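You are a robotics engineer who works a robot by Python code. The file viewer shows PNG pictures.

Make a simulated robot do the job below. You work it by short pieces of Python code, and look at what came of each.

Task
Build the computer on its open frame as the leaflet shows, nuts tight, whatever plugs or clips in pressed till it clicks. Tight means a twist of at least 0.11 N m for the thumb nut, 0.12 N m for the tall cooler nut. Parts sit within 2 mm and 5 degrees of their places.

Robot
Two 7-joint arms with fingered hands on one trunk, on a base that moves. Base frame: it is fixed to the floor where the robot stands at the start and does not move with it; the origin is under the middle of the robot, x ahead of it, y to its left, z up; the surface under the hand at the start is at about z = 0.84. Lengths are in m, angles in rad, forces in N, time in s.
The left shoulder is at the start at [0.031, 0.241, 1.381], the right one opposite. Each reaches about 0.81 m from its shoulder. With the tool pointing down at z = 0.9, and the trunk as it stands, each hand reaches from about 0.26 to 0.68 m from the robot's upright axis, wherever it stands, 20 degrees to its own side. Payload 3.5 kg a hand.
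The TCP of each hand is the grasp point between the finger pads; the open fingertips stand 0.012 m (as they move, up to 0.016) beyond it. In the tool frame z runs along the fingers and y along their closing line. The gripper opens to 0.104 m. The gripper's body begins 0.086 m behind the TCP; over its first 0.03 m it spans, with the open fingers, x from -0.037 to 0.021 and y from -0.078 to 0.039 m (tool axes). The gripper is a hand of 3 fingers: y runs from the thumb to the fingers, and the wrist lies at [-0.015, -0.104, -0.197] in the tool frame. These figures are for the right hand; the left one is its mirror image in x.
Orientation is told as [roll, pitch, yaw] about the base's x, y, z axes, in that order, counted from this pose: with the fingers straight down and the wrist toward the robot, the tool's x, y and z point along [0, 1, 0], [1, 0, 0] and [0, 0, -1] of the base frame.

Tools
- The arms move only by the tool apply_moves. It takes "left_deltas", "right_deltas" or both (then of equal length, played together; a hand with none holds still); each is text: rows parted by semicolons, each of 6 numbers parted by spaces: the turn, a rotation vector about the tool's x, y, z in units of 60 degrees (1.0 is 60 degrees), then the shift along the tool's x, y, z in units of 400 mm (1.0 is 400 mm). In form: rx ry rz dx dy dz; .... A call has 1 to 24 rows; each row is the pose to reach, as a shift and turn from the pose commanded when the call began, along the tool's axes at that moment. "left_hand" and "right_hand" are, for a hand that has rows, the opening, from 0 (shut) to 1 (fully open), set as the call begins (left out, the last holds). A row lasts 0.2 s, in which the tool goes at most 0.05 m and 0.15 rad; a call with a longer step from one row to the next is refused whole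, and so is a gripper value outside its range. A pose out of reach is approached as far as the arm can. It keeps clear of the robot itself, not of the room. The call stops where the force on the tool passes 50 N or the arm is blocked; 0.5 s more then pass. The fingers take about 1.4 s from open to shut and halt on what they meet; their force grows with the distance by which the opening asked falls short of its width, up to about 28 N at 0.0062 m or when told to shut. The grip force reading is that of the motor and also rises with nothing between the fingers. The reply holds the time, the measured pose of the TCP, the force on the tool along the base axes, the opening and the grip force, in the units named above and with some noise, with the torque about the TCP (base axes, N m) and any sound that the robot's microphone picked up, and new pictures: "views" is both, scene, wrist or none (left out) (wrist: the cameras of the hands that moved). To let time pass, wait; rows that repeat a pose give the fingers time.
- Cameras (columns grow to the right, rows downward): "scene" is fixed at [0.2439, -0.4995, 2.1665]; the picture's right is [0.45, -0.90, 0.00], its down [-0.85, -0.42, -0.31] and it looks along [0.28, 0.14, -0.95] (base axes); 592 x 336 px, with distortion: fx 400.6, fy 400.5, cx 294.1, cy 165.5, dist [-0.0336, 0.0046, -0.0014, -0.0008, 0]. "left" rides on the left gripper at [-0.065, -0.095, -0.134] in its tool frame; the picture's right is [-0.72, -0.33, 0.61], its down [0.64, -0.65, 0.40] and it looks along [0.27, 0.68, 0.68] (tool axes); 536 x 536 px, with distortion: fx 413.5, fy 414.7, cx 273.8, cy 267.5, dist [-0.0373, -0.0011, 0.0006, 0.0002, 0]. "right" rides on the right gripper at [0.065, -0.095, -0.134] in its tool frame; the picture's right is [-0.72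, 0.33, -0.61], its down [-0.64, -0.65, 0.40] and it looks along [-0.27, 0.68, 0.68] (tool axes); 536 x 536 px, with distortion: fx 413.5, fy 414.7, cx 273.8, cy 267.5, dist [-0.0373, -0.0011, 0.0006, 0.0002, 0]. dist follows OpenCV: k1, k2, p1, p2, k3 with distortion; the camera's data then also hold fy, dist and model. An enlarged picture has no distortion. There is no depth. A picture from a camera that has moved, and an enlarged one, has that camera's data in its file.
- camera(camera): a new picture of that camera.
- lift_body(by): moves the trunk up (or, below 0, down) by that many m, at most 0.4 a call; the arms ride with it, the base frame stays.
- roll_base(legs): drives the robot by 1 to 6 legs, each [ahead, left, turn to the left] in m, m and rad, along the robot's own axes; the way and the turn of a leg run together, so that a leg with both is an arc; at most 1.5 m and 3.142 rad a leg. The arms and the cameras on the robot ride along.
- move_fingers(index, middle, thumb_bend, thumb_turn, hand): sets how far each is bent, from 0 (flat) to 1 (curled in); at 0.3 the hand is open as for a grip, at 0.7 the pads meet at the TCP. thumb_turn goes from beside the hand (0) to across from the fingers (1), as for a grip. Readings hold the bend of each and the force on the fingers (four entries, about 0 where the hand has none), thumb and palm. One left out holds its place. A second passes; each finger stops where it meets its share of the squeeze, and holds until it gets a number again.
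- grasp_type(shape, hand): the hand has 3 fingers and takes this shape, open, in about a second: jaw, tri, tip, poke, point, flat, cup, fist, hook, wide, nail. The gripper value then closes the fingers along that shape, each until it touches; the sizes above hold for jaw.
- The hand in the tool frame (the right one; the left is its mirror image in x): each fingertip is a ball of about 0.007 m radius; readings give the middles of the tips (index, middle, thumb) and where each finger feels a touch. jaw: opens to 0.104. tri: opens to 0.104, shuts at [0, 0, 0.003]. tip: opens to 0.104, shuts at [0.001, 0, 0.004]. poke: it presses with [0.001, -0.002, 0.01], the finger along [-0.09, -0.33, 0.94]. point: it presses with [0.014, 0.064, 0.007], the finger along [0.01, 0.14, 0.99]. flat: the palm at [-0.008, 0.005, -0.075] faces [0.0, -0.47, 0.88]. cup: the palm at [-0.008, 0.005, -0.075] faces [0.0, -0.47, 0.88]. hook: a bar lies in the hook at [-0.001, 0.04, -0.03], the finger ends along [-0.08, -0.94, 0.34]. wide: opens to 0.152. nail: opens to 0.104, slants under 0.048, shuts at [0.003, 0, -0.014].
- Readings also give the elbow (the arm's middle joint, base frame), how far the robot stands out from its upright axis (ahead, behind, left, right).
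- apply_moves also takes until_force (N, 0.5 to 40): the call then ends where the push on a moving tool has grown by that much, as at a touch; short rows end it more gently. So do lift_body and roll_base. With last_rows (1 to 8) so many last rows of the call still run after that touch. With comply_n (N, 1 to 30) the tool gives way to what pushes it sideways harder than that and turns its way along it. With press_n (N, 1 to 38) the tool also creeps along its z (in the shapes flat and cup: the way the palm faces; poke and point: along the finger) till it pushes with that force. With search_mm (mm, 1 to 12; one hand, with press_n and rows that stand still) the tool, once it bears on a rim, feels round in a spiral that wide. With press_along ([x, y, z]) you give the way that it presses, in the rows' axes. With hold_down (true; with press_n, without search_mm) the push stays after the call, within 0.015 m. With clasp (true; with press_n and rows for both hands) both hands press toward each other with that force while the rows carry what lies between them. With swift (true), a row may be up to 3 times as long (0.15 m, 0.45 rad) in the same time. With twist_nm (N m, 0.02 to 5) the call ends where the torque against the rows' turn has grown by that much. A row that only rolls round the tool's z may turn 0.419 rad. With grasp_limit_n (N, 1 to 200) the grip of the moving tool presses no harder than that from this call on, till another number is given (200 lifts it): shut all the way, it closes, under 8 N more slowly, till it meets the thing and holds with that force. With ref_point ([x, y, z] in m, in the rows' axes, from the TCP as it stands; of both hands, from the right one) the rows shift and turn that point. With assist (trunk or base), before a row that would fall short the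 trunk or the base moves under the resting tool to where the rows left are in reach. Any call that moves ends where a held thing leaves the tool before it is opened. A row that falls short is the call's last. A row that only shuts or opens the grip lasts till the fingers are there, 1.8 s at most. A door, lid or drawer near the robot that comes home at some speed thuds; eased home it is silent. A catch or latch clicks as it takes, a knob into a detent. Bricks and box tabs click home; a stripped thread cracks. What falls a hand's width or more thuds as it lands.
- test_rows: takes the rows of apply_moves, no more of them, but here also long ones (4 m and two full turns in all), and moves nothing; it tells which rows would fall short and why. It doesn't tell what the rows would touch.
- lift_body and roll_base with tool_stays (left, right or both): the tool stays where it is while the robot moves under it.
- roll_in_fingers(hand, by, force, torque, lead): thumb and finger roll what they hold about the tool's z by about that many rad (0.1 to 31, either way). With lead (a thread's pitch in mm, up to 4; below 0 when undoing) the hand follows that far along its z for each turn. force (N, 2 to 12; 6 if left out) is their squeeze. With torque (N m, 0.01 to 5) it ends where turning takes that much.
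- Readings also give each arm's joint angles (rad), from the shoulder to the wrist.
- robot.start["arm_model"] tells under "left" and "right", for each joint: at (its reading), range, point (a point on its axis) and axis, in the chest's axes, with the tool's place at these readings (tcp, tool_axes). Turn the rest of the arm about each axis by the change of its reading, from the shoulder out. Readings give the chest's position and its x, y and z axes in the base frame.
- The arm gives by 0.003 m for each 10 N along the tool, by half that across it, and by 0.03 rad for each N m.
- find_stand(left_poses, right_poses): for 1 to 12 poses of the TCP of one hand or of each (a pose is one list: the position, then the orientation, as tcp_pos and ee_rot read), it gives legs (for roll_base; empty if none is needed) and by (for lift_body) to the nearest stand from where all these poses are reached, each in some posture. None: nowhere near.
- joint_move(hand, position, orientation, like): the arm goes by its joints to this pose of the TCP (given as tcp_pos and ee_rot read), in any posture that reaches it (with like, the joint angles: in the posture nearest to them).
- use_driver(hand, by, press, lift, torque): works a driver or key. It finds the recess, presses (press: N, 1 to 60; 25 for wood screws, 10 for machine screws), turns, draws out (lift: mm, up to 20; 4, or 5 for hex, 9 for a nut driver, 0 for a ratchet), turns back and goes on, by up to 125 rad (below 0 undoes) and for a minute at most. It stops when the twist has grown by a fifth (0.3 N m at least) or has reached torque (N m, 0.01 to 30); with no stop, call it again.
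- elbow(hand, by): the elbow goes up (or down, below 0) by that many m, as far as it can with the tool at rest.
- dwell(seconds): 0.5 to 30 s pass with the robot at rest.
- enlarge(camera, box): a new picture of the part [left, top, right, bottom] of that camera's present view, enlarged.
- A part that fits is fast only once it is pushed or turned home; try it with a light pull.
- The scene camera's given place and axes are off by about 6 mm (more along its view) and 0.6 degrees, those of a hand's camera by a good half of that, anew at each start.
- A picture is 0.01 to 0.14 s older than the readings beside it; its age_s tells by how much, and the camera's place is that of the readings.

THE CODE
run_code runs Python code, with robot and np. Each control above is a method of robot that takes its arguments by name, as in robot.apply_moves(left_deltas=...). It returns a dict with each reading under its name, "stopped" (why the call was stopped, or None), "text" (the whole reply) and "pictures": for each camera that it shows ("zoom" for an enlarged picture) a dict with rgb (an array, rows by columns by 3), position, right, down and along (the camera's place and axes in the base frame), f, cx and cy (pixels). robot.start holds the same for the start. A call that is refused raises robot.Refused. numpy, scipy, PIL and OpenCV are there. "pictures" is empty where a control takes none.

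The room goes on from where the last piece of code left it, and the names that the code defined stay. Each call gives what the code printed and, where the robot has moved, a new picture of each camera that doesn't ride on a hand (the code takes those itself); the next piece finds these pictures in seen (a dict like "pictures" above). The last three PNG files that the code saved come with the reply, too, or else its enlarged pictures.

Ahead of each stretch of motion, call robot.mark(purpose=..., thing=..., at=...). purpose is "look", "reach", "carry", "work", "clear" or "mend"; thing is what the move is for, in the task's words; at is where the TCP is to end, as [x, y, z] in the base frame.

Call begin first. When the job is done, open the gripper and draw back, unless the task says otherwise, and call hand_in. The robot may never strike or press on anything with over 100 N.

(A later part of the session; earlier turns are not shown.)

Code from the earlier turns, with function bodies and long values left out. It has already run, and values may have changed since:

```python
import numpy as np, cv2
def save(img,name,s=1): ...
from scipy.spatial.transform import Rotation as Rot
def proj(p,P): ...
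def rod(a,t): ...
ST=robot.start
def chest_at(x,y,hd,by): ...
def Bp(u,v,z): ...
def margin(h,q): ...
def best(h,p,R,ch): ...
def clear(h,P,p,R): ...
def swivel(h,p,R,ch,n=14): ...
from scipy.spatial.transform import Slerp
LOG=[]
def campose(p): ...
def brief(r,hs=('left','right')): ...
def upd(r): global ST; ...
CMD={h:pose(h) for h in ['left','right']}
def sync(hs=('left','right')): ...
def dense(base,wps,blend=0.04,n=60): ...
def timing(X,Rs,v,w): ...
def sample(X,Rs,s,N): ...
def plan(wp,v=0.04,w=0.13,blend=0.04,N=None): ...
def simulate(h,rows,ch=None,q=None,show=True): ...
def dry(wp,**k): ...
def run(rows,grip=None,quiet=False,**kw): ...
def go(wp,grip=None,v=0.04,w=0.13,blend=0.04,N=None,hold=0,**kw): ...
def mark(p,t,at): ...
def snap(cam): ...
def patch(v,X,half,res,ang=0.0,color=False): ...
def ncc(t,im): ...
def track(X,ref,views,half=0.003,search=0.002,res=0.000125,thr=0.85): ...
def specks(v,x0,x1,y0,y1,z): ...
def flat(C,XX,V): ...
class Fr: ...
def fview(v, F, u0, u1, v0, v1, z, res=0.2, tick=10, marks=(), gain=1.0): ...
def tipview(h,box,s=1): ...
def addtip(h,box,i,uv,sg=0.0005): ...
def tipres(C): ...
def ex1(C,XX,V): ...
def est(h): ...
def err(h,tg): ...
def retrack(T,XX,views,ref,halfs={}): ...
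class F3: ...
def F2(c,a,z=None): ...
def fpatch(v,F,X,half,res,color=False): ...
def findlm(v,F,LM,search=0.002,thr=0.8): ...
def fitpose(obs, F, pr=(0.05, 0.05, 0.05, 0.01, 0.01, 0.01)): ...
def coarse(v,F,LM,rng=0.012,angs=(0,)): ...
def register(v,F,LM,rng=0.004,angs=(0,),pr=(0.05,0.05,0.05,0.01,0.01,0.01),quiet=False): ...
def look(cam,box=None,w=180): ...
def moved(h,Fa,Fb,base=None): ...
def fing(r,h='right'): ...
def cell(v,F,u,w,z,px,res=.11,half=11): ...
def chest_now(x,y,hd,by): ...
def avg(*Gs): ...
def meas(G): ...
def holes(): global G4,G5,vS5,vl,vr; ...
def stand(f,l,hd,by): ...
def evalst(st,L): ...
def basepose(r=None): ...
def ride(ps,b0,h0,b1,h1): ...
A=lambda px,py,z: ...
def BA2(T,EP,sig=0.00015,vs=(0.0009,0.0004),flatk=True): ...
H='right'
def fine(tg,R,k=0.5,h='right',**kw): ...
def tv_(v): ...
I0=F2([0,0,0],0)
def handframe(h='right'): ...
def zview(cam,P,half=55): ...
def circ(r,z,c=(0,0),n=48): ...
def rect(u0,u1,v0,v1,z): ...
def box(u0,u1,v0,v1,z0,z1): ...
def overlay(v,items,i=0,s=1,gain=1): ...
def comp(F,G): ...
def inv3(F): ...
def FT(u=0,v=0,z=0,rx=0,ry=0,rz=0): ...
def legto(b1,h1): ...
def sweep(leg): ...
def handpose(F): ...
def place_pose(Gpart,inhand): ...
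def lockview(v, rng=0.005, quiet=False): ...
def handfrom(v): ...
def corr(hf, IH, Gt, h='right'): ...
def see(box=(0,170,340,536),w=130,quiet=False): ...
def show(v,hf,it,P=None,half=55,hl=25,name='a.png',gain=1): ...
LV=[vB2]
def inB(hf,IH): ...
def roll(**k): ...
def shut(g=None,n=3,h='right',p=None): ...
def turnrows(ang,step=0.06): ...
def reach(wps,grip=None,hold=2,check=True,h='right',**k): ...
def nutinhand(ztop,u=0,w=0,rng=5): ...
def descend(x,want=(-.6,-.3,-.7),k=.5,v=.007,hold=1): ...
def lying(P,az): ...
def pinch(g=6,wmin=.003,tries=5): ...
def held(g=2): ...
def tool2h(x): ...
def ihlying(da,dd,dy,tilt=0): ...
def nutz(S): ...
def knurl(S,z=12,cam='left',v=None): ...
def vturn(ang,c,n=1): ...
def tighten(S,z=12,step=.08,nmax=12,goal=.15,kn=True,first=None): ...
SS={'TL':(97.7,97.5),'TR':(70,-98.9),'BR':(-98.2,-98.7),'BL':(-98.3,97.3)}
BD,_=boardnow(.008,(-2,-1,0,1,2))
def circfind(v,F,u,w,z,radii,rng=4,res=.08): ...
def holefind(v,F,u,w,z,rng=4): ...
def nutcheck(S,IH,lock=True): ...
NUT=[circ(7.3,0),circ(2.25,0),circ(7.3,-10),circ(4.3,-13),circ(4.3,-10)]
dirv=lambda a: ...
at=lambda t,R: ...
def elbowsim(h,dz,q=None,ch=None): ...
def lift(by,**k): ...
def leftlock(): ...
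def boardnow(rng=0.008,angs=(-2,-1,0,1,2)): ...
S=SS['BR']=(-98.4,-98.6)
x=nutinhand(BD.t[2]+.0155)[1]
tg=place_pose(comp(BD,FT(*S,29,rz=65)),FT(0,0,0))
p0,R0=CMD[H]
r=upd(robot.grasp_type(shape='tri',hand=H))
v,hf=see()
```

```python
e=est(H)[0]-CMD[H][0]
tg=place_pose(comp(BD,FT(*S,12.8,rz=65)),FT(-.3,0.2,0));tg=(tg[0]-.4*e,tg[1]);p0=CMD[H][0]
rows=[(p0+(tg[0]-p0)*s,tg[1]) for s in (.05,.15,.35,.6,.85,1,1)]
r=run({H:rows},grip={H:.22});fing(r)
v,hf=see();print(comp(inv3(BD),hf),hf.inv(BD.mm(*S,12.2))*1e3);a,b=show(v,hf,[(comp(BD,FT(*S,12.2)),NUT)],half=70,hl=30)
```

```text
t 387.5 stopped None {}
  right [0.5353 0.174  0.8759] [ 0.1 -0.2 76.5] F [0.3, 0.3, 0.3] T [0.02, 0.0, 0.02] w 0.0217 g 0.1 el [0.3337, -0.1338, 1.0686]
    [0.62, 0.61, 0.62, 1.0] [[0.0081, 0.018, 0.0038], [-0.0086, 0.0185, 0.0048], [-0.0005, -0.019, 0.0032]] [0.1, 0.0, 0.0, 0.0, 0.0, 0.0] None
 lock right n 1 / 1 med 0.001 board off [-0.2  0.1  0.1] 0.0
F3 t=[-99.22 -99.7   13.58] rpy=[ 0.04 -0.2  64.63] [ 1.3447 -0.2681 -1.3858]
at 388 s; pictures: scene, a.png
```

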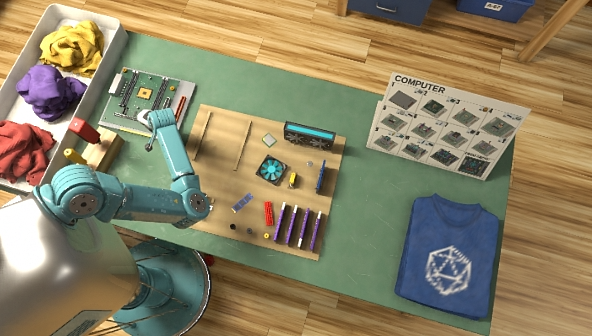

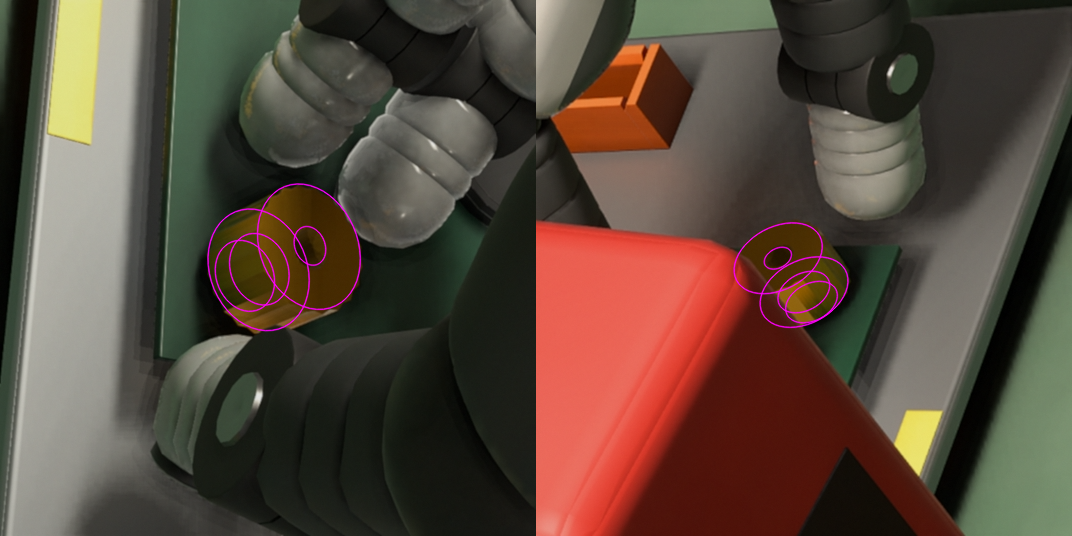

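```python
mark('work','thumb nut',CMD[H][0])
r,ok=pinch(18);print(ok,knurl(S))
v,hf=see();a,b=show(v,hf,[],half=70,hl=30)
```

```text
t 391.2 stopped None {}
  right [0.5349 0.1725 0.8745] [-0.1 -0.2 76.8] F [-1.7, -0.7, -0.6] T [0.01, -0.03, 0.07] w 0.0052 g 12.7 el [0.3337, -0.1338, 1.0686]
    [0.68, 0.69, 0.68, 1.0] [[0.0094, 0.0093, 0.0044], [-0.0086, 0.0086, 0.0046], [0.0001, -0.0109, 0.0032]] [6.5, 5.6, 0.0, 0.1, 12.6, 0.0] [[0.0055, 0.0066, 0.0042], [-0.0058, 0.0052, 0.0038], [-0.0003, -0.0056, 0.0033]]
True (array([0.9, 0.3, 0.5]), np.float64(-2.0), -98.4, -99.08)
 lock right n 1 / 1 med 0.006 board off [-1. -0. -1.] 0.01
at 391 s; pictures: scene, a.png
```

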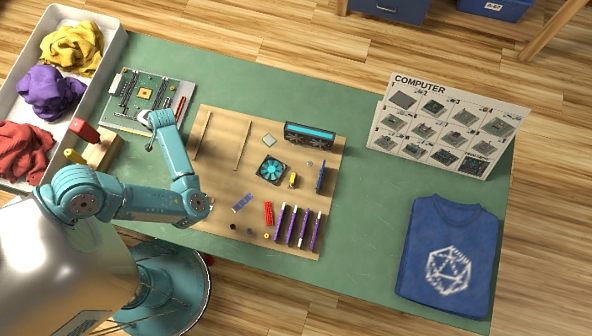

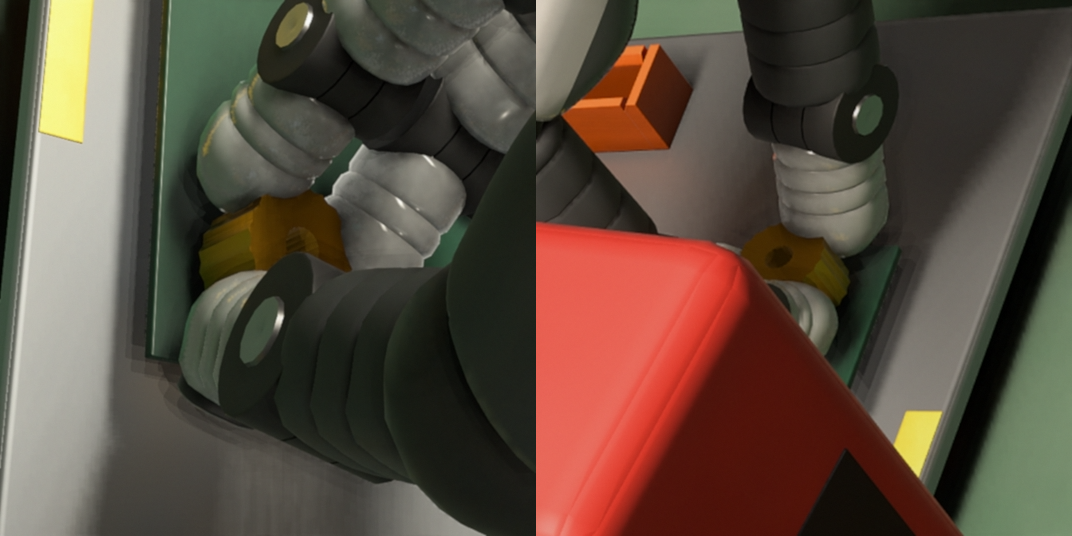

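```python
def tstate(r,h='right'):
    print('  t',r['time'],r['stopped'],'yaw %.1f'%np.degrees(r[h+'_ee_rot'][2]),'T',r[h+'_ft_torque'],'F',r[h+'_wrist_force'],'w',r[h+'_gripper_width'],r[h+'_finger forces'],[None if x is None else np.round(np.array(x)*1e3,1).tolist() for x in (r.get(h+'_touch') or [])],{k:r[k] for k in r if 'sound' in k or 'heard' in k})
c=CMD[H][0]+CMD[H][1]@np.array([0,.0005,0])
r=run({H:vturn(.6,c,10)},twist_nm=.15,quiet=True);tstate(r);print(r['text'][:400])
print(knurl(S))
v,hf=see();a,b=show(v,hf,[],half=70,hl=30)
```

```text
t 393.6 None yaw 42.6 T [0.04, 0.02, 0.13] F [-3.3, -3.5, 0.3] w 0.004 [12.8, 9.9, 0.1, 0.0, 19.0, 0.0] [[4.7, 6.8, 5.0], [-5.6, 5.8, 2.6], [-0.5, -5.9, 3.1]] {}
time: 393.6
left_tcp_pos: [0.2819, 0.4407, 1.2442]
left_ee_rot: [-0.004, -0.249, -0.463]
left_wrist_force: [0.3, 0.6, 0.2]
left_ft_torque: [-0.03, -0.01, 0.0]
left_gripper_width: 0.097
left_finger_force: 0.0
left_shape: jaw
left_bend: [0.33, 0.32, 0.34, 0.98]
left_finger forces: [0.0, 0.0, 0.0, 0.0, 0.0, 0.1]
left_fingertips: [[-0.0063, 0.0536, 0.0034], [0.0105, 0.0567, 0.0032], [-0.0005, -0.0557,
(array([0.6, 1.4, 0.2]), np.float64(3.1), -98.32, -98.84)
 lock right n 12 / 12 med 0.064 board off [ 0.9 -0.2 -1. ] 0.18
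at 394 s; pictures: scene, a.png
```

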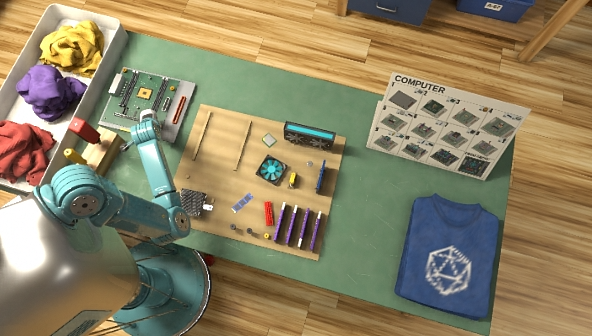

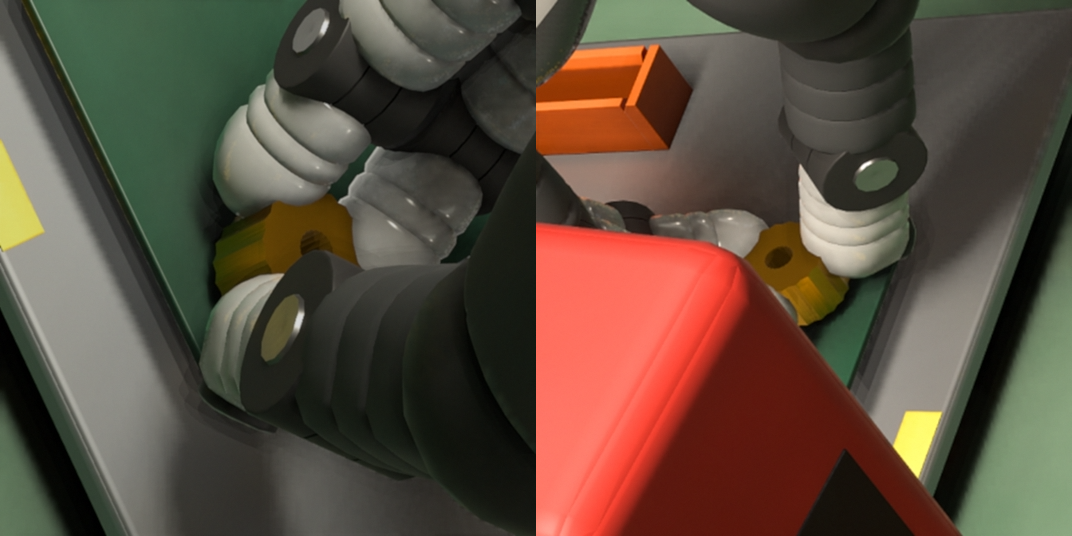

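```python
print(list(robot.camera(camera='scene').keys()))
rows=vturn(.25,c,4);sh=np.array([-.0006,-.0007,0])
rows=[(p+sh*min(1,(i+1)/2),R) for i,(p,R) in enumerate(rows)];rows+=[rows[-1]]*2
r=run({H:rows},quiet=True);tstate(r);print(r['text'][r['text'].find('right_tcp'):])
print(knurl(S))
```

```text
['stopped', 'text', 'taken', 'pictures']
  t 394.8 None yaw 28.4 T [0.04, -0.02, 0.09] F [-1.7, 1.2, -0.2] w 0.0039 [15.4, 8.6, 0.0, 0.0, 17.9, 0.0] [[6.2, 6.5, 4.5], [-4.7, 6.7, 3.7], [-0.8, -5.2, 3.2]] {}
right_tcp_pos: [0.5335, 0.1718, 0.8764]
right_ee_rot: [0.006, 0.0, 0.495]
right_wrist_force: [-1.7, 1.2, -0.2]
right_mean force: [-1.8, 0.5, 0.1]
right_ft_torque: [0.04, -0.02, 0.09]
right_gripper_width: 0.0039
right_finger_force: 17.7
right_shape: tri
right_bend: [0.67, 0.69, 0.68, 1.0]
right_finger forces: [15.4, 8.6, 0.0, 0.0, 17.9, 0.0]
right_fingertips: [[0.0082, 0.0096, 0.0045], [-0.0086, 0.0085, 0.003], [-0.0016, -0.0097, 0.0031]]
right_touch: [[0.0062, 0.0065, 0.0045], [-0.0047, 0.0067, 0.0037], [-0.0008, -0.0052, 0.0032]]
right_joint angles: [-0.358, 0.18, 0.463, 2.14, 0.113, -1.21, 0.38]
right_elbow: [0.26, -0.0944, 1.0297]
right joints allow a turn about the tool's z of: [0.524, -4.014]
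trunk travel left (down, up): [-0.407, 0.347]
robot x, y, heading: [0.0027, 0.0834, 1.143]
stands out: [0.511, 0.24, 0.304, 0.488]
chest position: [0.0128, 0.0997, 1.3118]
chest axes: [[0.4121, 0.9093, -0.0582], [-0.9108, 0.4128, 0.0], [0.024, 0.053, 0.9983]]
(array([0.5, 0.1, 0.4]), np.float64(0.5), -98.4, -99.08)
at 395 s; pictures: scene, 1592_zoom.png
```

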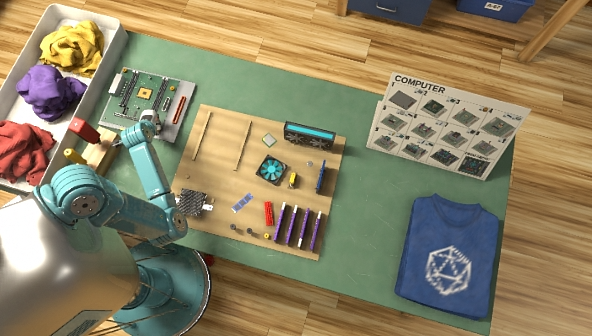

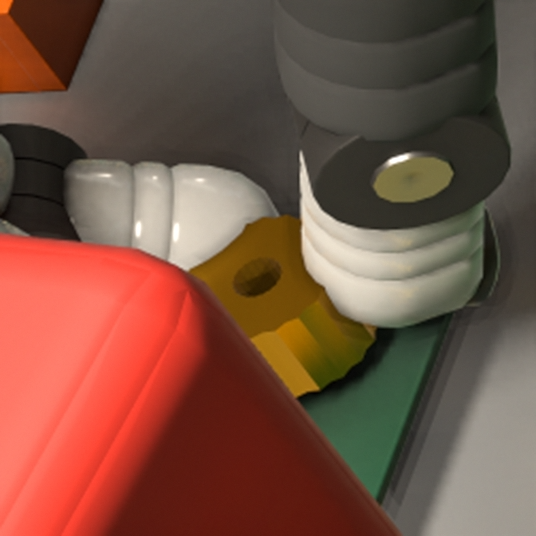

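```python
c=CMD[H][0]+CMD[H][1]@np.array([0,.0005,0])
def nutpics(S,z=12.2):
    a=zview(H,BD.mm(*S,z),30);b=zview('left',BD.mm(*S,z),12);b.pos0,b.R0,b.d=LV[0].pos0,LV[0].R0,LV[0].d
    return np.vstack([cv2.resize((255*(a.ps[0]['rgb']/255.)**(1/1.6)).astype(np.uint8),(360,360)),fview(b,BD,S[0]-9,S[0]+9,S[1]-9,S[1]+9,z,res=.05,tick=0,gain=1.6)])
ims=[nutpics(S)];hist=[]
for i in range(3):
    r=run({H:vturn(.11,c,2)},quiet=True,grip={H:0},grasp_limit_n=26);tstate(r);ims.append(nutpics(S));hist.append(r['right_ft_torque'][2])
    if len(hist)>1 and np.mean(hist[-2:])>.16 or hist[-1]>.19 or np.hypot(*r['right_wrist_force'][:2])>6: break
save(np.hstack(ims),'a.png')
```

```text
t 395.7 None yaw 21.8 T [0.08, -0.05, -0.01] F [-5.5, -1.7, 1.1] w 0.0026 [16.8, 7.0, 0.1, 0.1, 22.1, 0.1] [[5.7, 8.5, 5.6], [-7.3, 0.9, 1.6], [-0.9, -3.5, 3.8]] {}
  t 396.5 None yaw 15.6 T [0.04, -0.05, -0.06] F [-6.0, -5.7, 3.2] w 0.0015 [17.1, 5.6, 0.0, 0.0, 23.9, 0.0] [[6.7, 8.4, 6.2], [-5.2, 1.5, 1.2], [-0.8, -3.8, 1.9]] {}
at 397 s; pictures: scene, a.png
```

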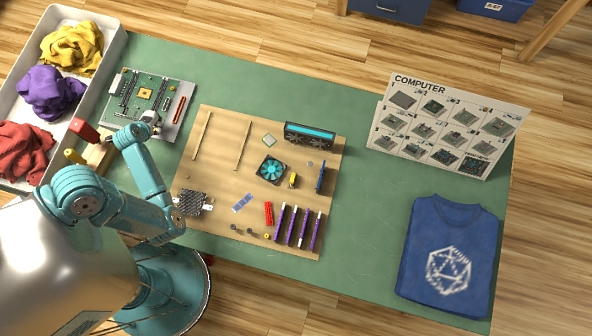

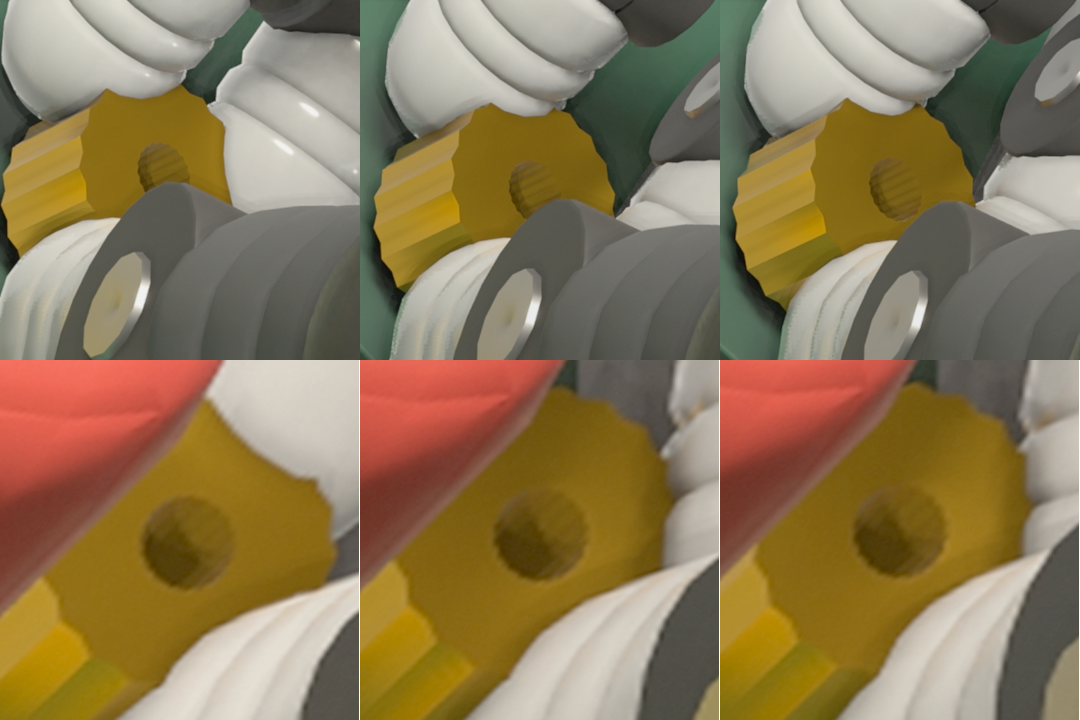

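```python
mark('mend','thumb nut',CMD[H][0])
r=run({H:[CMD[H]]*3},grip={H:.22},grasp_limit_n=16);fing(r)
BD0=BD;BD,_=boardnow();print(BD);print(knurl(S))
save(nutpics(S),'a.png')
v,hf=see();print(comp(inv3(BD),hf),hf.inv(BD.mm(*S,12.2))*1e3)
```

```text
t 399.4 stopped None {}
  right [0.5323 0.1685 0.8765] [ 0.  -0.3 15.1] F [0.7, -0.6, -0.8] T [0.0, 0.0, 0.01] w 0.0229 g 0.1 el [0.2633, -0.0899, 1.0282]
    [0.61, 0.62, 0.61, 1.0] [[0.0085, 0.018, 0.0044], [-0.0087, 0.0182, 0.0034], [0.0002, -0.0186, 0.0033]] [0.0, 0.0, 0.0, 0.1, 0.0, 0.0] None
  board moved F3 t=[-0.02  0.01 -0.01] rpy=[ 0. -0. -0.] 19
F3 t=[610.5  290.13 863.33] rpy=[ 0.    0.   11.89]
(array([1.5, 0.9, 0.2]), np.float64(-4.6), -98.24, -99.16)
 lock right n 18 / 18 med 0.062 board off [ 0.2  0.7 -1.1] 0.08
F3 t=[-101.62 -102.02   13.77] rpy=[ 0.05 -0.33  3.06] [ 3.3896  3.238  -1.595 ]
at 399 s; pictures: scene, a.png
```

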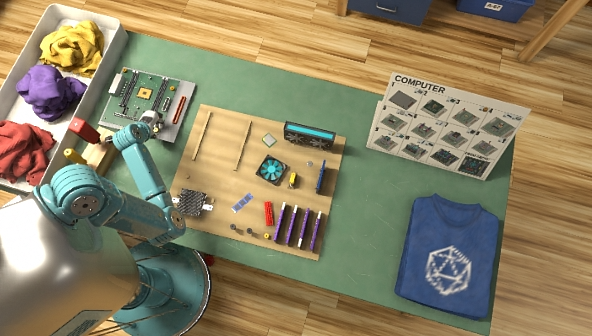

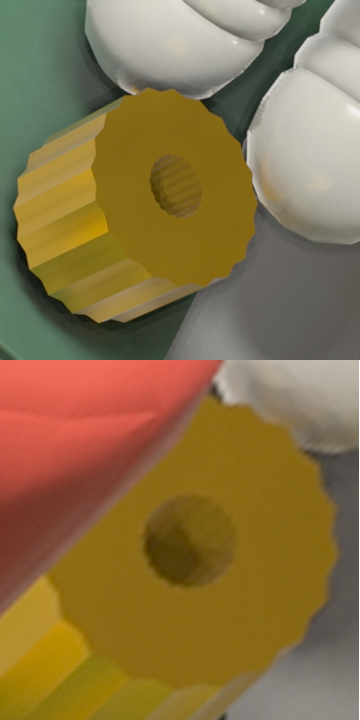

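```python
print(est(H)[0]-CMD[H][0], CMD[H][0], BD.mm(*S,12.8))
S=SS['BR']=(-98.35,-98.8)
tg=place_pose(comp(BD,FT(*S,12.8,rz=52)),FT(1.0,-.2,0));mark('reach','thumb nut',tg[0])
p0,R0=CMD[H];Rm=Slerp([0,1],Rot.from_matrix([R0,tg[1]]))(.15).as_matrix()
r=go({H:[(tg[0],Rm),tg]},v=.003,w=.11,hold=1,blend=.002);err(H,tg)
v,hf=see();print(comp(inv3(BD),hf),hf.inv(BD.mm(*S,12.2))*1e3);a,b=show(v,hf,[(comp(BD,FT(*S,12.2)),NUT)],half=70,hl=30)
```

```text
[-0.001  -0.0034  0.0003] [0.5333 0.1727 0.8761] [0.5345 0.1734 0.8761]
t 401.7 stopped None {}
  right [0.5323 0.1719 0.8754] [-0.3  0.  63.8] F [0.0, -0.6, -0.4] T [-0.03, -0.02, -0.01] w 0.0234 g 0.1 el [0.3653, -0.1718, 1.1077]
  err right [-1.5  0.2 -0.3 -0.9 -4.9 -2.2]
 lock right n 3 / 3 med 0.050 board off [-0.7  1.1 -0.2] 0.11
F3 t=[-99.72 -99.    13.18] rpy=[-0.22 -0.16 51.75] [ 1.0088 -0.949  -0.9827]
at 402 s; pictures: scene, a.png
```

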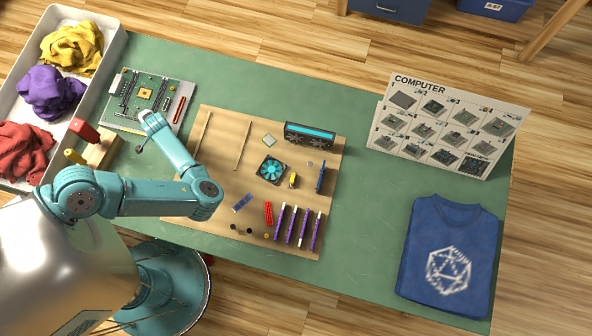

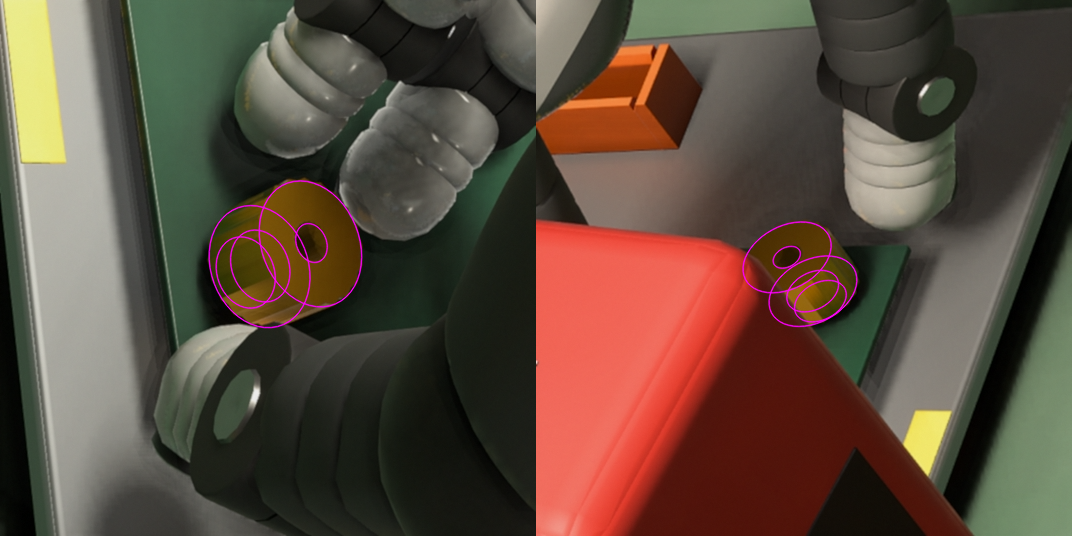

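```python
def unwrap(S,z=12.2,a0=0,a1=360):
    a=zview(H,BD.mm(*S,z),30);u,w,s=circfind(a,BD,*S,z,(2.25,7.2),3);p=a.fixed()[0]
    th=np.radians(np.arange(a0,a1,1/6.));rr=np.linspace(5.8,9.5,70)
    P=BD((u+np.outer(rr,np.cos(th)))/1e3,(w+np.outer(rr,np.sin(th)))/1e3,z/1e3);uv=proj(p,P).astype(np.float32)
    im=(255*(cv2.remap(p['rgb'],uv[...,0],uv[...,1],cv2.INTER_CUBIC)/255.)**(1/1.8)).astype(np.uint8);im[-1]=255
    for k in range(a0,a1,18): im[:8,(k-a0)*6]=(0,255,255)
    return im,a,(round(u,1),round(w,1))
mark('work','thumb nut',CMD[H][0])
U=[unwrap(S,a0=54,a1=234)]
r,ok=pinch(18);r=run({H:[CMD[H]]*2},quiet=True);tstate(r);U.append(unwrap(S,a0=54,a1=234))
hist=[]
for i in range(7):
    F=np.array(ST['right_wrist_force'])*[1,1,0];sh=F*0.00012 if np.linalg.norm(F)>2.5 else F*0
    c=CMD[H][0]+CMD[H][1]@np.array([0,.0008,0]);p,R=vturn(.1,c)[0]
    r=run({H:[(p+sh,R)]},quiet=True);tstate(r);U.append(unwrap(S,a0=54,a1=234));hist.append(r['right_ft_torque'][2])
    t=r['right_touch']
    if len(hist)>1 and np.mean(hist[-2:])>.155 or np.hypot(*r['right_wrist_force'][:2])>6.5 or t[1] is None or t[1][1]<.0035: break
print([u[2] for u in U]);save(np.vstack([u[0] for u in U]),'a.png')
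```

```text
t 405.8 stopped None {}
  right [0.532  0.1719 0.8753] [-0.2  0.  63.6] F [-1.5, 0.6, 0.2] T [0.0, 0.01, -0.04] w 0.0058 g 14.3 el [0.3652, -0.1692, 1.1111]
    [0.68, 0.68, 0.67, 1.0] [[0.0083, 0.0091, 0.0042], [-0.0092, 0.01, 0.003], [0.0012, -0.0118, 0.0033]] [7.7, 7.2, 0.0, 0.1, 12.0, 0.0] [[0.0063, 0.0058, 0.0037], [-0.0052, 0.0068, 0.0028], [-0.0014, -0.0063, 0.0031]]
  t 406.3 None yaw 63.6 T [0.04, 0.01, -0.02] F [-1.1, 0.2, 0.5] w 0.0058 [7.7, 7.3, 0.0, 0.0, 12.0, 0.0] [[5.8, 6.4, 4.0], [-5.3, 7.1, 2.8], [-1.0, -5.8, 2.8]] {}
  t 407.0 None yaw 58.1 T [0.01, 0.03, -0.04] F [-1.4, -0.2, -0.4] w 0.0057 [9.1, 7.8, 0.0, 0.1, 14.1, 0.1] [[6.3, 6.2, 4.5], [-5.2, 6.8, 4.1], [-1.3, -4.8, 1.7]] {}
  t 407.7 None yaw 52.3 T [0.03, 0.03, -0.01] F [-0.9, 0.8, -0.4] w 0.0061 [7.7, 5.9, 0.0, 0.0, 11.1, 0.0] [[5.5, 5.7, 4.5], [-5.3, 6.7, 3.6], [-2.1, -5.8, 2.1]] {}
  t 408.3 None yaw 46.5 T [-0.03, -0.01, 0.01] F [-0.5, 1.0, -0.2] w 0.0062 [6.7, 5.6, 0.1, 0.0, 10.4, 0.0] [[5.9, 5.3, 3.5], [-4.7, 7.1, 2.7], [-0.5, -4.8, 1.7]] {}
  t 408.9 None yaw 41.0 T [-0.01, 0.0, 0.08] F [-2.3, 0.9, 0.1] w 0.0061 [7.7, 5.5, 0.1, 0.0, 10.5, 0.1] [[6.6, 5.2, 3.7], [-6.3, 5.9, 2.5], [-1.3, -4.7, 1.9]] {}
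  t 409.6 None yaw 35.2 T [0.0, -0.03, 0.1] F [-1.6, 1.4, -0.5] w 0.0056 [12.2, 8.8, 0.0, 0.0, 15.1, 0.0] [[6.4, 5.5, 4.0], [-5.9, 6.2, 3.0], [-0.8, -4.7, 2.0]] {}
  t 410.4 None yaw 29.5 T [0.03, 0.05, 0.01] F [-1.8, -1.9, 0.0] w 0.0046 [16.7, 14.2, 0.1, 0.0, 15.2, 0.0] [[6.7, 5.6, 4.7], [-4.6, 7.0, 3.8], [-1.4, -5.3, 2.3]] {}
  t 411.0 None yaw 23.9 T [0.01, 0.0, -0.01] F [-1.4, -2.2, 0.5] w 0.0036 [14.9, 14.6, 0.0, 0.0, 15.5, 0.0] [[5.8, 5.7, 4.3], [-5.2, 8.2, 4.3], [-2.2, -4.0, 1.9]] {}
[(-99.0, -97.8), (-99.0, -97.8), (-99.1, -98.8), (-98.4, -98.2), (-98.0, -98.7), (-98.8, -98.6), (-99.1, -97.6), (-96.5, -98.4), (-99.0, -97.8)]
at 411 s; pictures: scene, a.png
```

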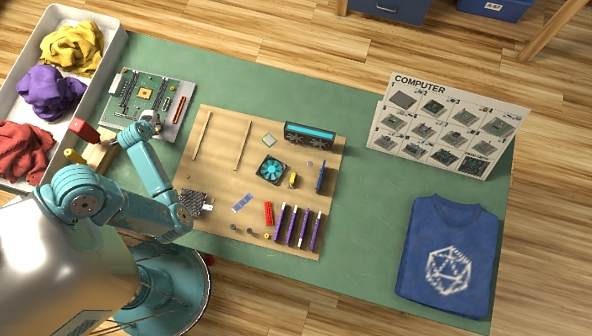

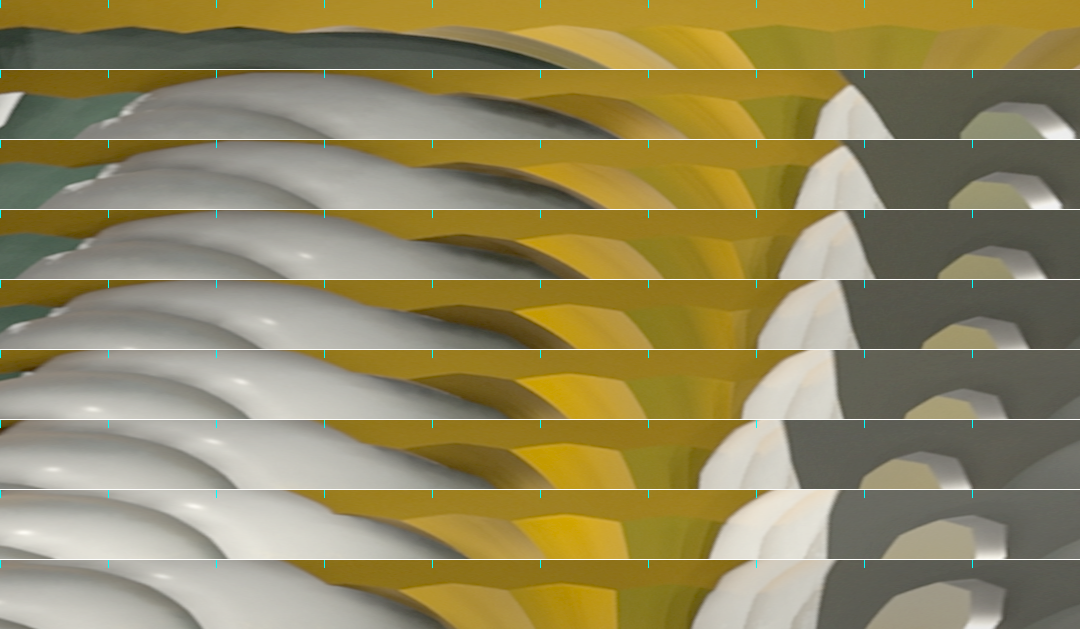

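```python
known=('time','left','right_','trunk','robot x','stands','chest','right joints')
for i,r in enumerate(LOG):
    if 'right_ft_torque' not in r: continue
    ex=[l for l in r['text'].split('\n') if not l.startswith(known)]
    if r['right_tcp_pos'][1]>.1 and r['right_tcp_pos'][2]<.885 and 60<r['time']<300:
        print(i,r['time'],r['right_shape'],'yaw %.0f'%np.degrees(r['right_ee_rot'][2]),'Tz',r['right_ft_torque'][2],r['right_wrist_force'],r['right_gripper_width'],np.array(r['right_finger forces'])[[0,1,4]],[t[0] for t in r['right_fingertips']],ex)
```

```text
35 63.4 tip yaw 95 Tz 0.03 [0.5, -0.9, 2.5] 0.0069 [8.8 0.  9.9] [0.0008, -0.0093, 0.0001] []
36 65.1 tip yaw 95 Tz 0.01 [0.6, 0.6, 6.1] 0.007 [ 9.4  0.  10.4] [0.0008, -0.0093, 0.0001] []
37 66.0 tip yaw 95 Tz -0.01 [0.1, 0.4, -0.8] 0.0078 [8.6 0.  8.5] [0.0008, -0.0093, 0.0004] []
38 67.1 tip yaw 95 Tz -0.02 [0.5, -0.4, -1.0] 0.0078 [8.5 0.1 8.5] [0.0008, -0.0093, 0.0004] []
39 68.8 tip yaw 95 Tz -0.02 [-1.1, -0.2, -0.1] 0.0062 [8.8 0.1 9. ] [0.0008, -0.0093, 0.0001] ["stopped in row 5 (right hand): the force on the tool changed by as much as was asked; the commanded pose now lies on the row's line, as far along as the tool got"]
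40 87.4 tip yaw 95 Tz 0.0 [-0.4, -0.1, 0.2] 0.0127 [0. 0. 0.] [0.0042, -0.0083, -0.004] ['fingers rolled: 6.37', 'strokes: 9']
41 161.2 tip yaw 39 Tz 0.22 [-0.2, -8.7, 2.7] 0.0377 [ 0.   0.1 10. ] [-0.0004, -0.0092, 0.0002] ['fingers rolled: 19.495', 'strokes: 25', 'stopped: the twist at the wrist rose to the torque asked for']
42 164.1 tip yaw 98 Tz -0.02 [-0.3, 1.9, 0.1] 0.0373 [0.  0.1 1.4] [-0.0004, -0.0092, 0.0002] []
43 166.0 tip yaw 98 Tz -0.02 [0.2, 0.3, -0.4] 0.0096 [24.6  0.  22.5] [0.0013, -0.0083, 0.0008] []
44 169.4 tip yaw 57 Tz 0.0 [4.9, -1.9, 1.3] 0.0052 [0. 0. 0.] [0.003, -0.0077, -0.0028] []
45 170.1 tip yaw 57 Tz -0.01 [-0.3, -0.8, -0.3] 0.0262 [0. 0. 0.] [0.0003, -0.0091, -0.0003] []
46 172.4 tip yaw 100 Tz -0.04 [-0.1, -0.1, -0.1] 0.0263 [0.1 0.1 0. ] [0.0003, -0.0091, 0.0001] []
47 172.9 tip yaw 100 Tz -0.01 [-0.7, -1.1, 1.9] 0.0263 [0.  0.  1.4] [0.0003, -0.0091, 0.0011] []
48 190.3 tip yaw -1 Tz 0.15 [4.3, -8.8, 5.4] 0.014 [ 0.   0.  17.5] [0.0001, -0.0091, -0.0019] ['fingers rolled: 3.002', 'strokes: 4']
66 222.7 tip yaw 77 Tz -0.04 [-0.1, 0.2, 0.1] 0.0086 [2.9 0.  2.8] [0.0013, -0.0074, 0.0011] []
67 225.0 tip yaw 77 Tz 0.0 [-0.7, 0.1, -1.6] 0.0099 [3.8 0.1 4.5] [0.0013, -0.0074, 0.0018] ["stopped in row 9 (right hand): the force on the tool changed by as much as was asked; the commanded pose now lies on the row's line, as far along as the tool got"]
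68 226.5 tip yaw 77 Tz -0.01 [-0.2, 0.3, -0.1] 0.0269 [0.1 0.1 0. ] [0.0006, -0.0085, -0.0004] []
69 228.6 tip yaw 70 Tz -0.02 [0.5, -0.5, 0.2] 0.027 [0.1 0.1 0.1] [0.0006, -0.0091, -0.0004] []
70 229.1 tip yaw 70 Tz 0.01 [-0.2, 1.0, 0.0] 0.027 [0. 0. 0.] [0.0006, -0.0091, -0.0004] []
71 285.2 tip yaw 70 Tz 0.01 [0.1, 0.4, 0.0] 0.0185 [0. 0. 0.] [0.0054, -0.0094, -0.0054] ['fingers rolled: 20.996', 'strokes: 27']
72 286.1 tip yaw 70 Tz 0.01 [0.3, -0.4, 1.1] 0.0199 [0.1 0.  0. ] [0.0003, -0.0092, 0.0002] []
73 287.4 tip yaw 70 Tz 0.01 [0.7, 0.1, -1.0] 0.0098 [15.3  0.1 15. ] [0.0045, -0.0088, -0.0025] []
74 288.1 tip yaw 64 Tz 0.05 [4.0, -2.8, 0.3] 0.0088 [12.4  0.1 14. ] [0.0009, -0.0077, -0.0025] []
75 288.8 tip yaw 58 Tz 0.05 [4.3, -1.4, -0.1] 0.0084 [14.3  0.  15.1] [0.0009, -0.0074, -0.0024] []
76 289.5 tip yaw 52 Tz 0.13 [5.7, -3.2, 0.7] 0.0081 [14.2  0.  15.5] [0.0009, -0.0074, -0.0024] []
77 290.2 tip yaw 52 Tz 0.12 [4.8, -3.8, 1.0] 0.0069 [13.2  0.1 16.3] [0.0009, -0.0074, -0.0024] []
78 290.8 tip yaw 47 Tz 0.06 [8.1, -9.0, 2.9] 0.0055 [12.6  0.1 13.1] [0.0007, -0.0082, 0.0] []
79 292.4 tip yaw 47 Tz 0.0 [0.7, 0.6, 0.6] 0.0286 [0.1 0.  0. ] [0.0009, -0.0096, -0.0006] []
at 411 s; pictures: none, as the robot has not moved
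```

```python
tg=place_pose(comp(BD,FT(*S,29,rz=88)),FT(0,0,0));mark('mend','thumb nut',BD.mm(*S,13))
p0,R0=CMD[H]
rows=[(p0,R0)]*2+plan({H:[(p0+[0,0,.008],R0@Rot.from_rotvec([0,0,-.25]).as_matrix()),tg]},.008,.14)[H]
simulate(H,rows)
r=run({H:rows},grip={H:.24})
r=upd(robot.grasp_type(shape='tip',hand=H));brief(r,[H]);fing(r)
e=est(H)[0]-CMD[H][0];print(e)
tg=place_pose(comp(BD,FT(*S,13.2,rz=88)),FT(-.6,0.4,0));tg=(tg[0]-.3*e,tg[1]);p0=CMD[H][0]
rows=[(p0+(tg[0]-p0)*s,tg[1]) for s in (.03,.08,.2,.45,.75,.95,1)]
r=run({H:rows},grip={H:.24},grasp_limit_n=200);fing(r)
v,hf=see();print(comp(inv3(BD),hf),hf.inv(BD.mm(*S,12.2))*1e3);a,b=show(v,hf,[(comp(BD,FT(*S,12.2)),NUT)],half=70,hl=30)
print(nutinhand(BD.t[2]+.0122)[1],knurl(S))
```

```text
right rows 13 err 0.0000 margin 0.36 clear 0.046 red row 0 elbow [ 0.4456 -0.1619  1.181 ] q [-0.67  1.01  0.36  1.83  1.51 -0.78 -0.81]
t 414.8 stopped None {}
  right [0.5361 0.1724 0.8911] [ 0.1  0.  99.6] F [0.1, -1.3, 0.4] T [0.03, -0.02, 0.01] w 0.0279 g 0.0 el [0.441, -0.161, 1.1765]
t 415.7 stopped None {}
  right [0.5362 0.1724 0.8914] [ 0.  -0.1 99.5] F [-0.6, 0.5, 0.2] T [0.0, 0.01, -0.02] w 0.0972 g 0.1 el [0.441, -0.161, 1.1765]
    [0.32, 0.91, 0.33, 0.98] [[0.0006, 0.0581, 0.0021], [-0.0084, -0.0044, -0.0443], [0.0, -0.0589, 0.0018]] [0.1, 0.0, 0.1, 0.0, 0.0, 0.0] None
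[ 0.0008 -0.0005 -0.0001]
t 419.1 stopped None {}
  right [0.5348 0.1737 0.8775] [ 0.  -0.1 99.5] F [0.1, -0.7, 0.6] T [-0.01, 0.02, 0.03] w 0.0254 g 0.1 el [0.4412, -0.1576, 1.1663]
    [0.6, 0.93, 0.6, 1.0] [[0.0002, 0.019, 0.0035], [-0.009, -0.0042, -0.0465], [0.001, -0.0208, 0.0026]] [0.0, 0.1, 0.0, 0.0, 0.1, 0.0] None
 lock right n 3 / 3 med 0.018 board off [-0.2  0.3 -1.3] -0.01
F3 t=[-98.37 -98.62  15.36] rpy=[ 0.08  0.13 87.69] [-0.1743 -0.0266 -3.1576]
  nut in hand -0.48 -0.16 z -2.01 score 0.92
[-0.48   -0.16   -2.0136] (array([1.2, 0.8, 0.1]), np.float64(-5.0), -98.27, -99.2)
at 419 s; pictures: scene, a.png
```

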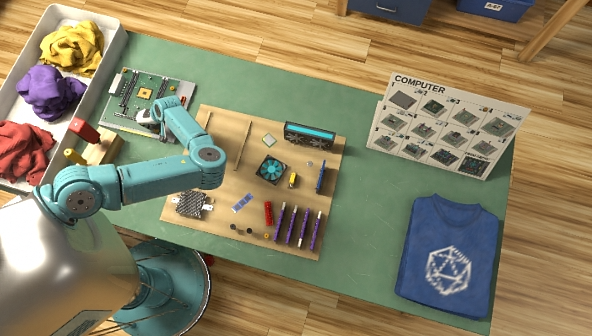

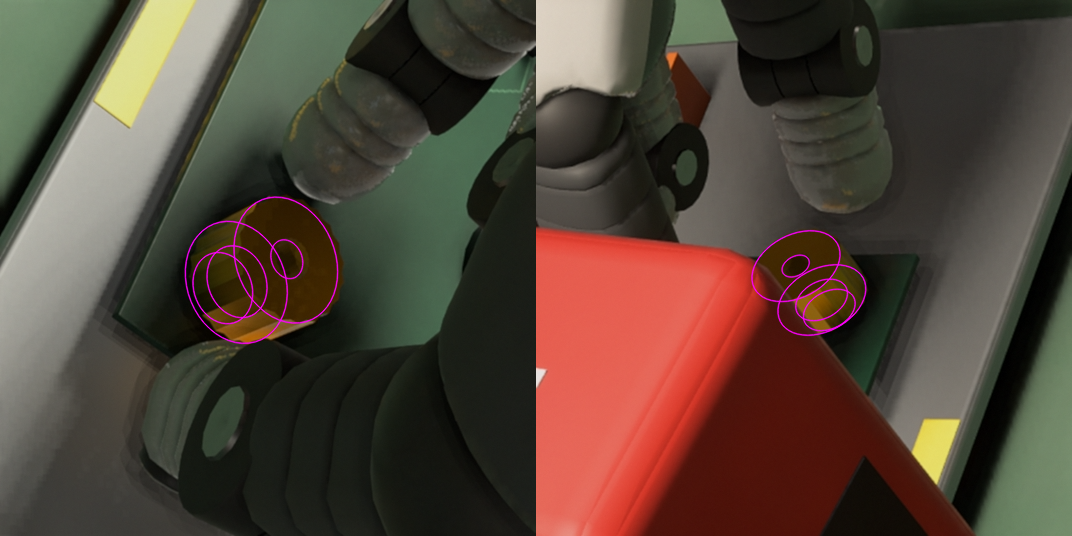

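```python
tg=corr(hf,I0,comp(comp(BD,FT(*S,12.7,rz=88)),inv3(FT(-.5,.3,0))))
r=go({H:[tg]},v=.003,hold=1)
v,hf=see();x=hf.inv(BD.mm(*S,12.2))*1e3;print(x)
if abs(x[1]-.3)<.7 and x[2]>-1.8:
    mark('work','thumb nut',CMD[H][0])
    r=roll(by=3,lead=.7,torque=.15,force=10);print(knurl(S))
    v,hf=see();x=hf.inv(BD.mm(*S,12.2))*1e3;print(x)
a,b=show(v,hf,[(comp(BD,FT(*S,12.2)),NUT)],half=70,hl=30)
```

```text
t 420.0 stopped None {}
  right [0.5347 0.1767 0.8739] [ -0.1  -0.1 100.1] F [0.4, -0.5, 1.4] T [0.04, 0.0, 0.0] w 0.0274 g 0.2 el [0.4413, -0.1552, 1.1684]
 lock right n 2 / 2 med 0.080 board off [-0.3 -0.1 -0.7] -0.01
[-2.4034 -0.1813  0.0335]
t 444.9 stopped the twist at the wrist rose to the torque asked for {}
  right [0.5287 0.1791 0.875 ] [ 0.2 -0.1 88.9] F [0.0, 0.3, 1.2] T [0.02, 0.01, -0.04] w 0.0242 g 0.0 el [0.4345, -0.1682, 1.171]
    [0.62, 0.93, 0.61, 1.0] [[-0.0002, 0.0173, 0.0031], [-0.0079, -0.0048, -0.0475], [-0.0003, -0.0183, 0.003]] [1.7, 0.0, 0.1, 0.0, 0.0, 0.1] [[0.0036, 0.0186, 0.0118], None, None]
['fingers rolled: 2.129', 'strokes: 3', 'stopped: the twist at the wrist rose to the torque asked for']
(array([1.6, 1.2, 0.6]), np.float64(3.7), -98.03, -96.64)
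 lock right n 1 / 1 med 0.013 board off [ 2.6 -1.5 -0.2] -0.01
[-5.3396 -9.315   0.6074]
at 445 s; pictures: scene, a.png
```

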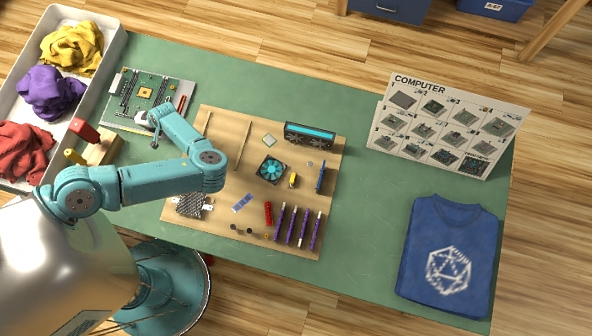

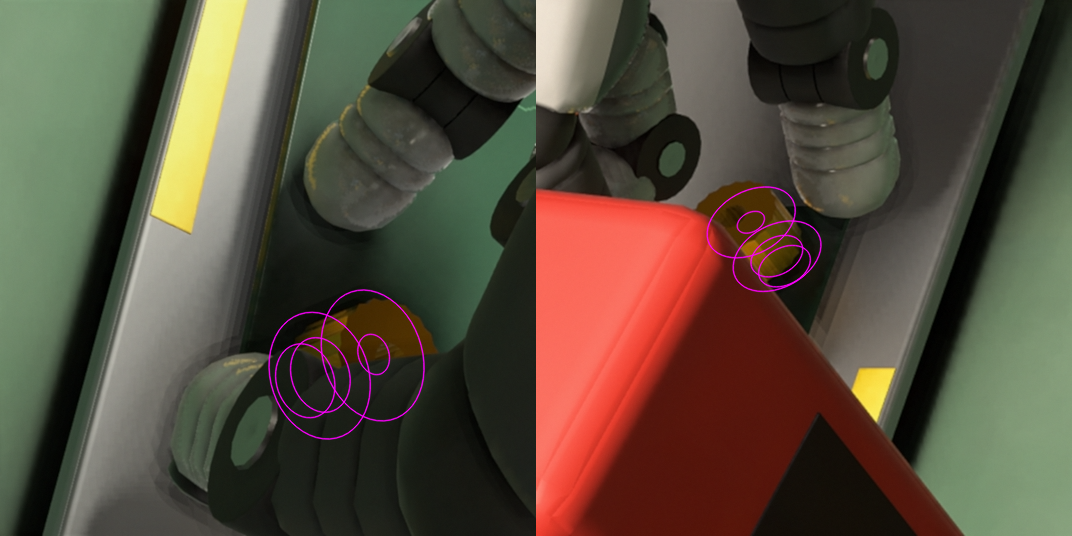

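```python
BD,_=boardnow();print(BD);print(knurl(S))
save(nutpics(S),'a.png')
print(LOG[-1]['text'])
```

```text
board moved F3 t=[ 2.66  0.12 -0.1 ] rpy=[0.   0.   0.75] 19
F3 t=[613.07 290.8  863.33] rpy=[ 0.    0.   12.64]
(array([1.8, 2.5, 1. ]), np.float64(-5.6), -98.43, -99.12)
time: 444.9
left_tcp_pos: [0.2814, 0.4419, 1.2436]
left_ee_rot: [-0.004, -0.248, -0.462]
left_wrist_force: [0.6, -0.3, 1.0]
left_mean force: [0.02, 0.03, 0.05]
left_ft_torque: [-0.01, -0.02, 0.03]
left_gripper_width: 0.097
left_finger_force: 0.0
left_shape: jaw
left_bend: [0.33, 0.32, 0.34, 0.98]
left_finger forces: [0.0, 0.0, 0.1, 0.1, 0.0, 0.0]
left_fingertips: [[-0.0063, 0.0536, 0.0034], [0.0105, 0.0567, 0.0032], [-0.0005, -0.0557, 0.0031]]
left_joint angles: [1.295, -0.01, -0.696, 1.429, 1.393, -1.51, -0.408]
left_elbow: [-0.0566, 0.4744, 1.2312]
right_tcp_pos: [0.5287, 0.1791, 0.875]
right_ee_rot: [0.003, -0.002, 1.552]
right_wrist_force: [0.0, 0.3, 1.2]
right_mean force: [-0.53, 0.37, 2.09]
right_ft_torque: [0.02, 0.01, -0.04]
right_gripper_width: 0.0242
right_finger_force: 0.0
right_shape: tip
right_bend: [0.62, 0.93, 0.61, 1.0]
right_finger forces: [1.7, 0.0, 0.1, 0.0, 0.0, 0.1]
right_fingertips: [[-0.0002, 0.0173, 0.0031], [-0.0079, -0.0048, -0.0475], [-0.0003, -0.0183, 0.003]]
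right_touch: [[0.0036, 0.0186, 0.0118], -, -]
right_joint angles: [-0.663, 0.963, 0.3, 1.878, 1.274, -0.667, -0.499]
right_elbow: [0.4345, -0.1682, 1.171]
trunk travel left (down, up): [-0.407, 0.347]
robot x, y, heading: [0.0027, 0.0834, 1.143]
stands out: [0.511, 0.24, 0.304, 0.568]
chest position: [0.0133, 0.1003, 1.3137]
chest axes: [[0.4122, 0.9093, -0.0578], [-0.9108, 0.4129, -0.0001], [0.0238, 0.0526, 0.9983]]
fingers rolled: 2.129
strokes: 3
stopped: the twist at the wrist rose to the torque asked for
at 445 s; pictures: a.png
```

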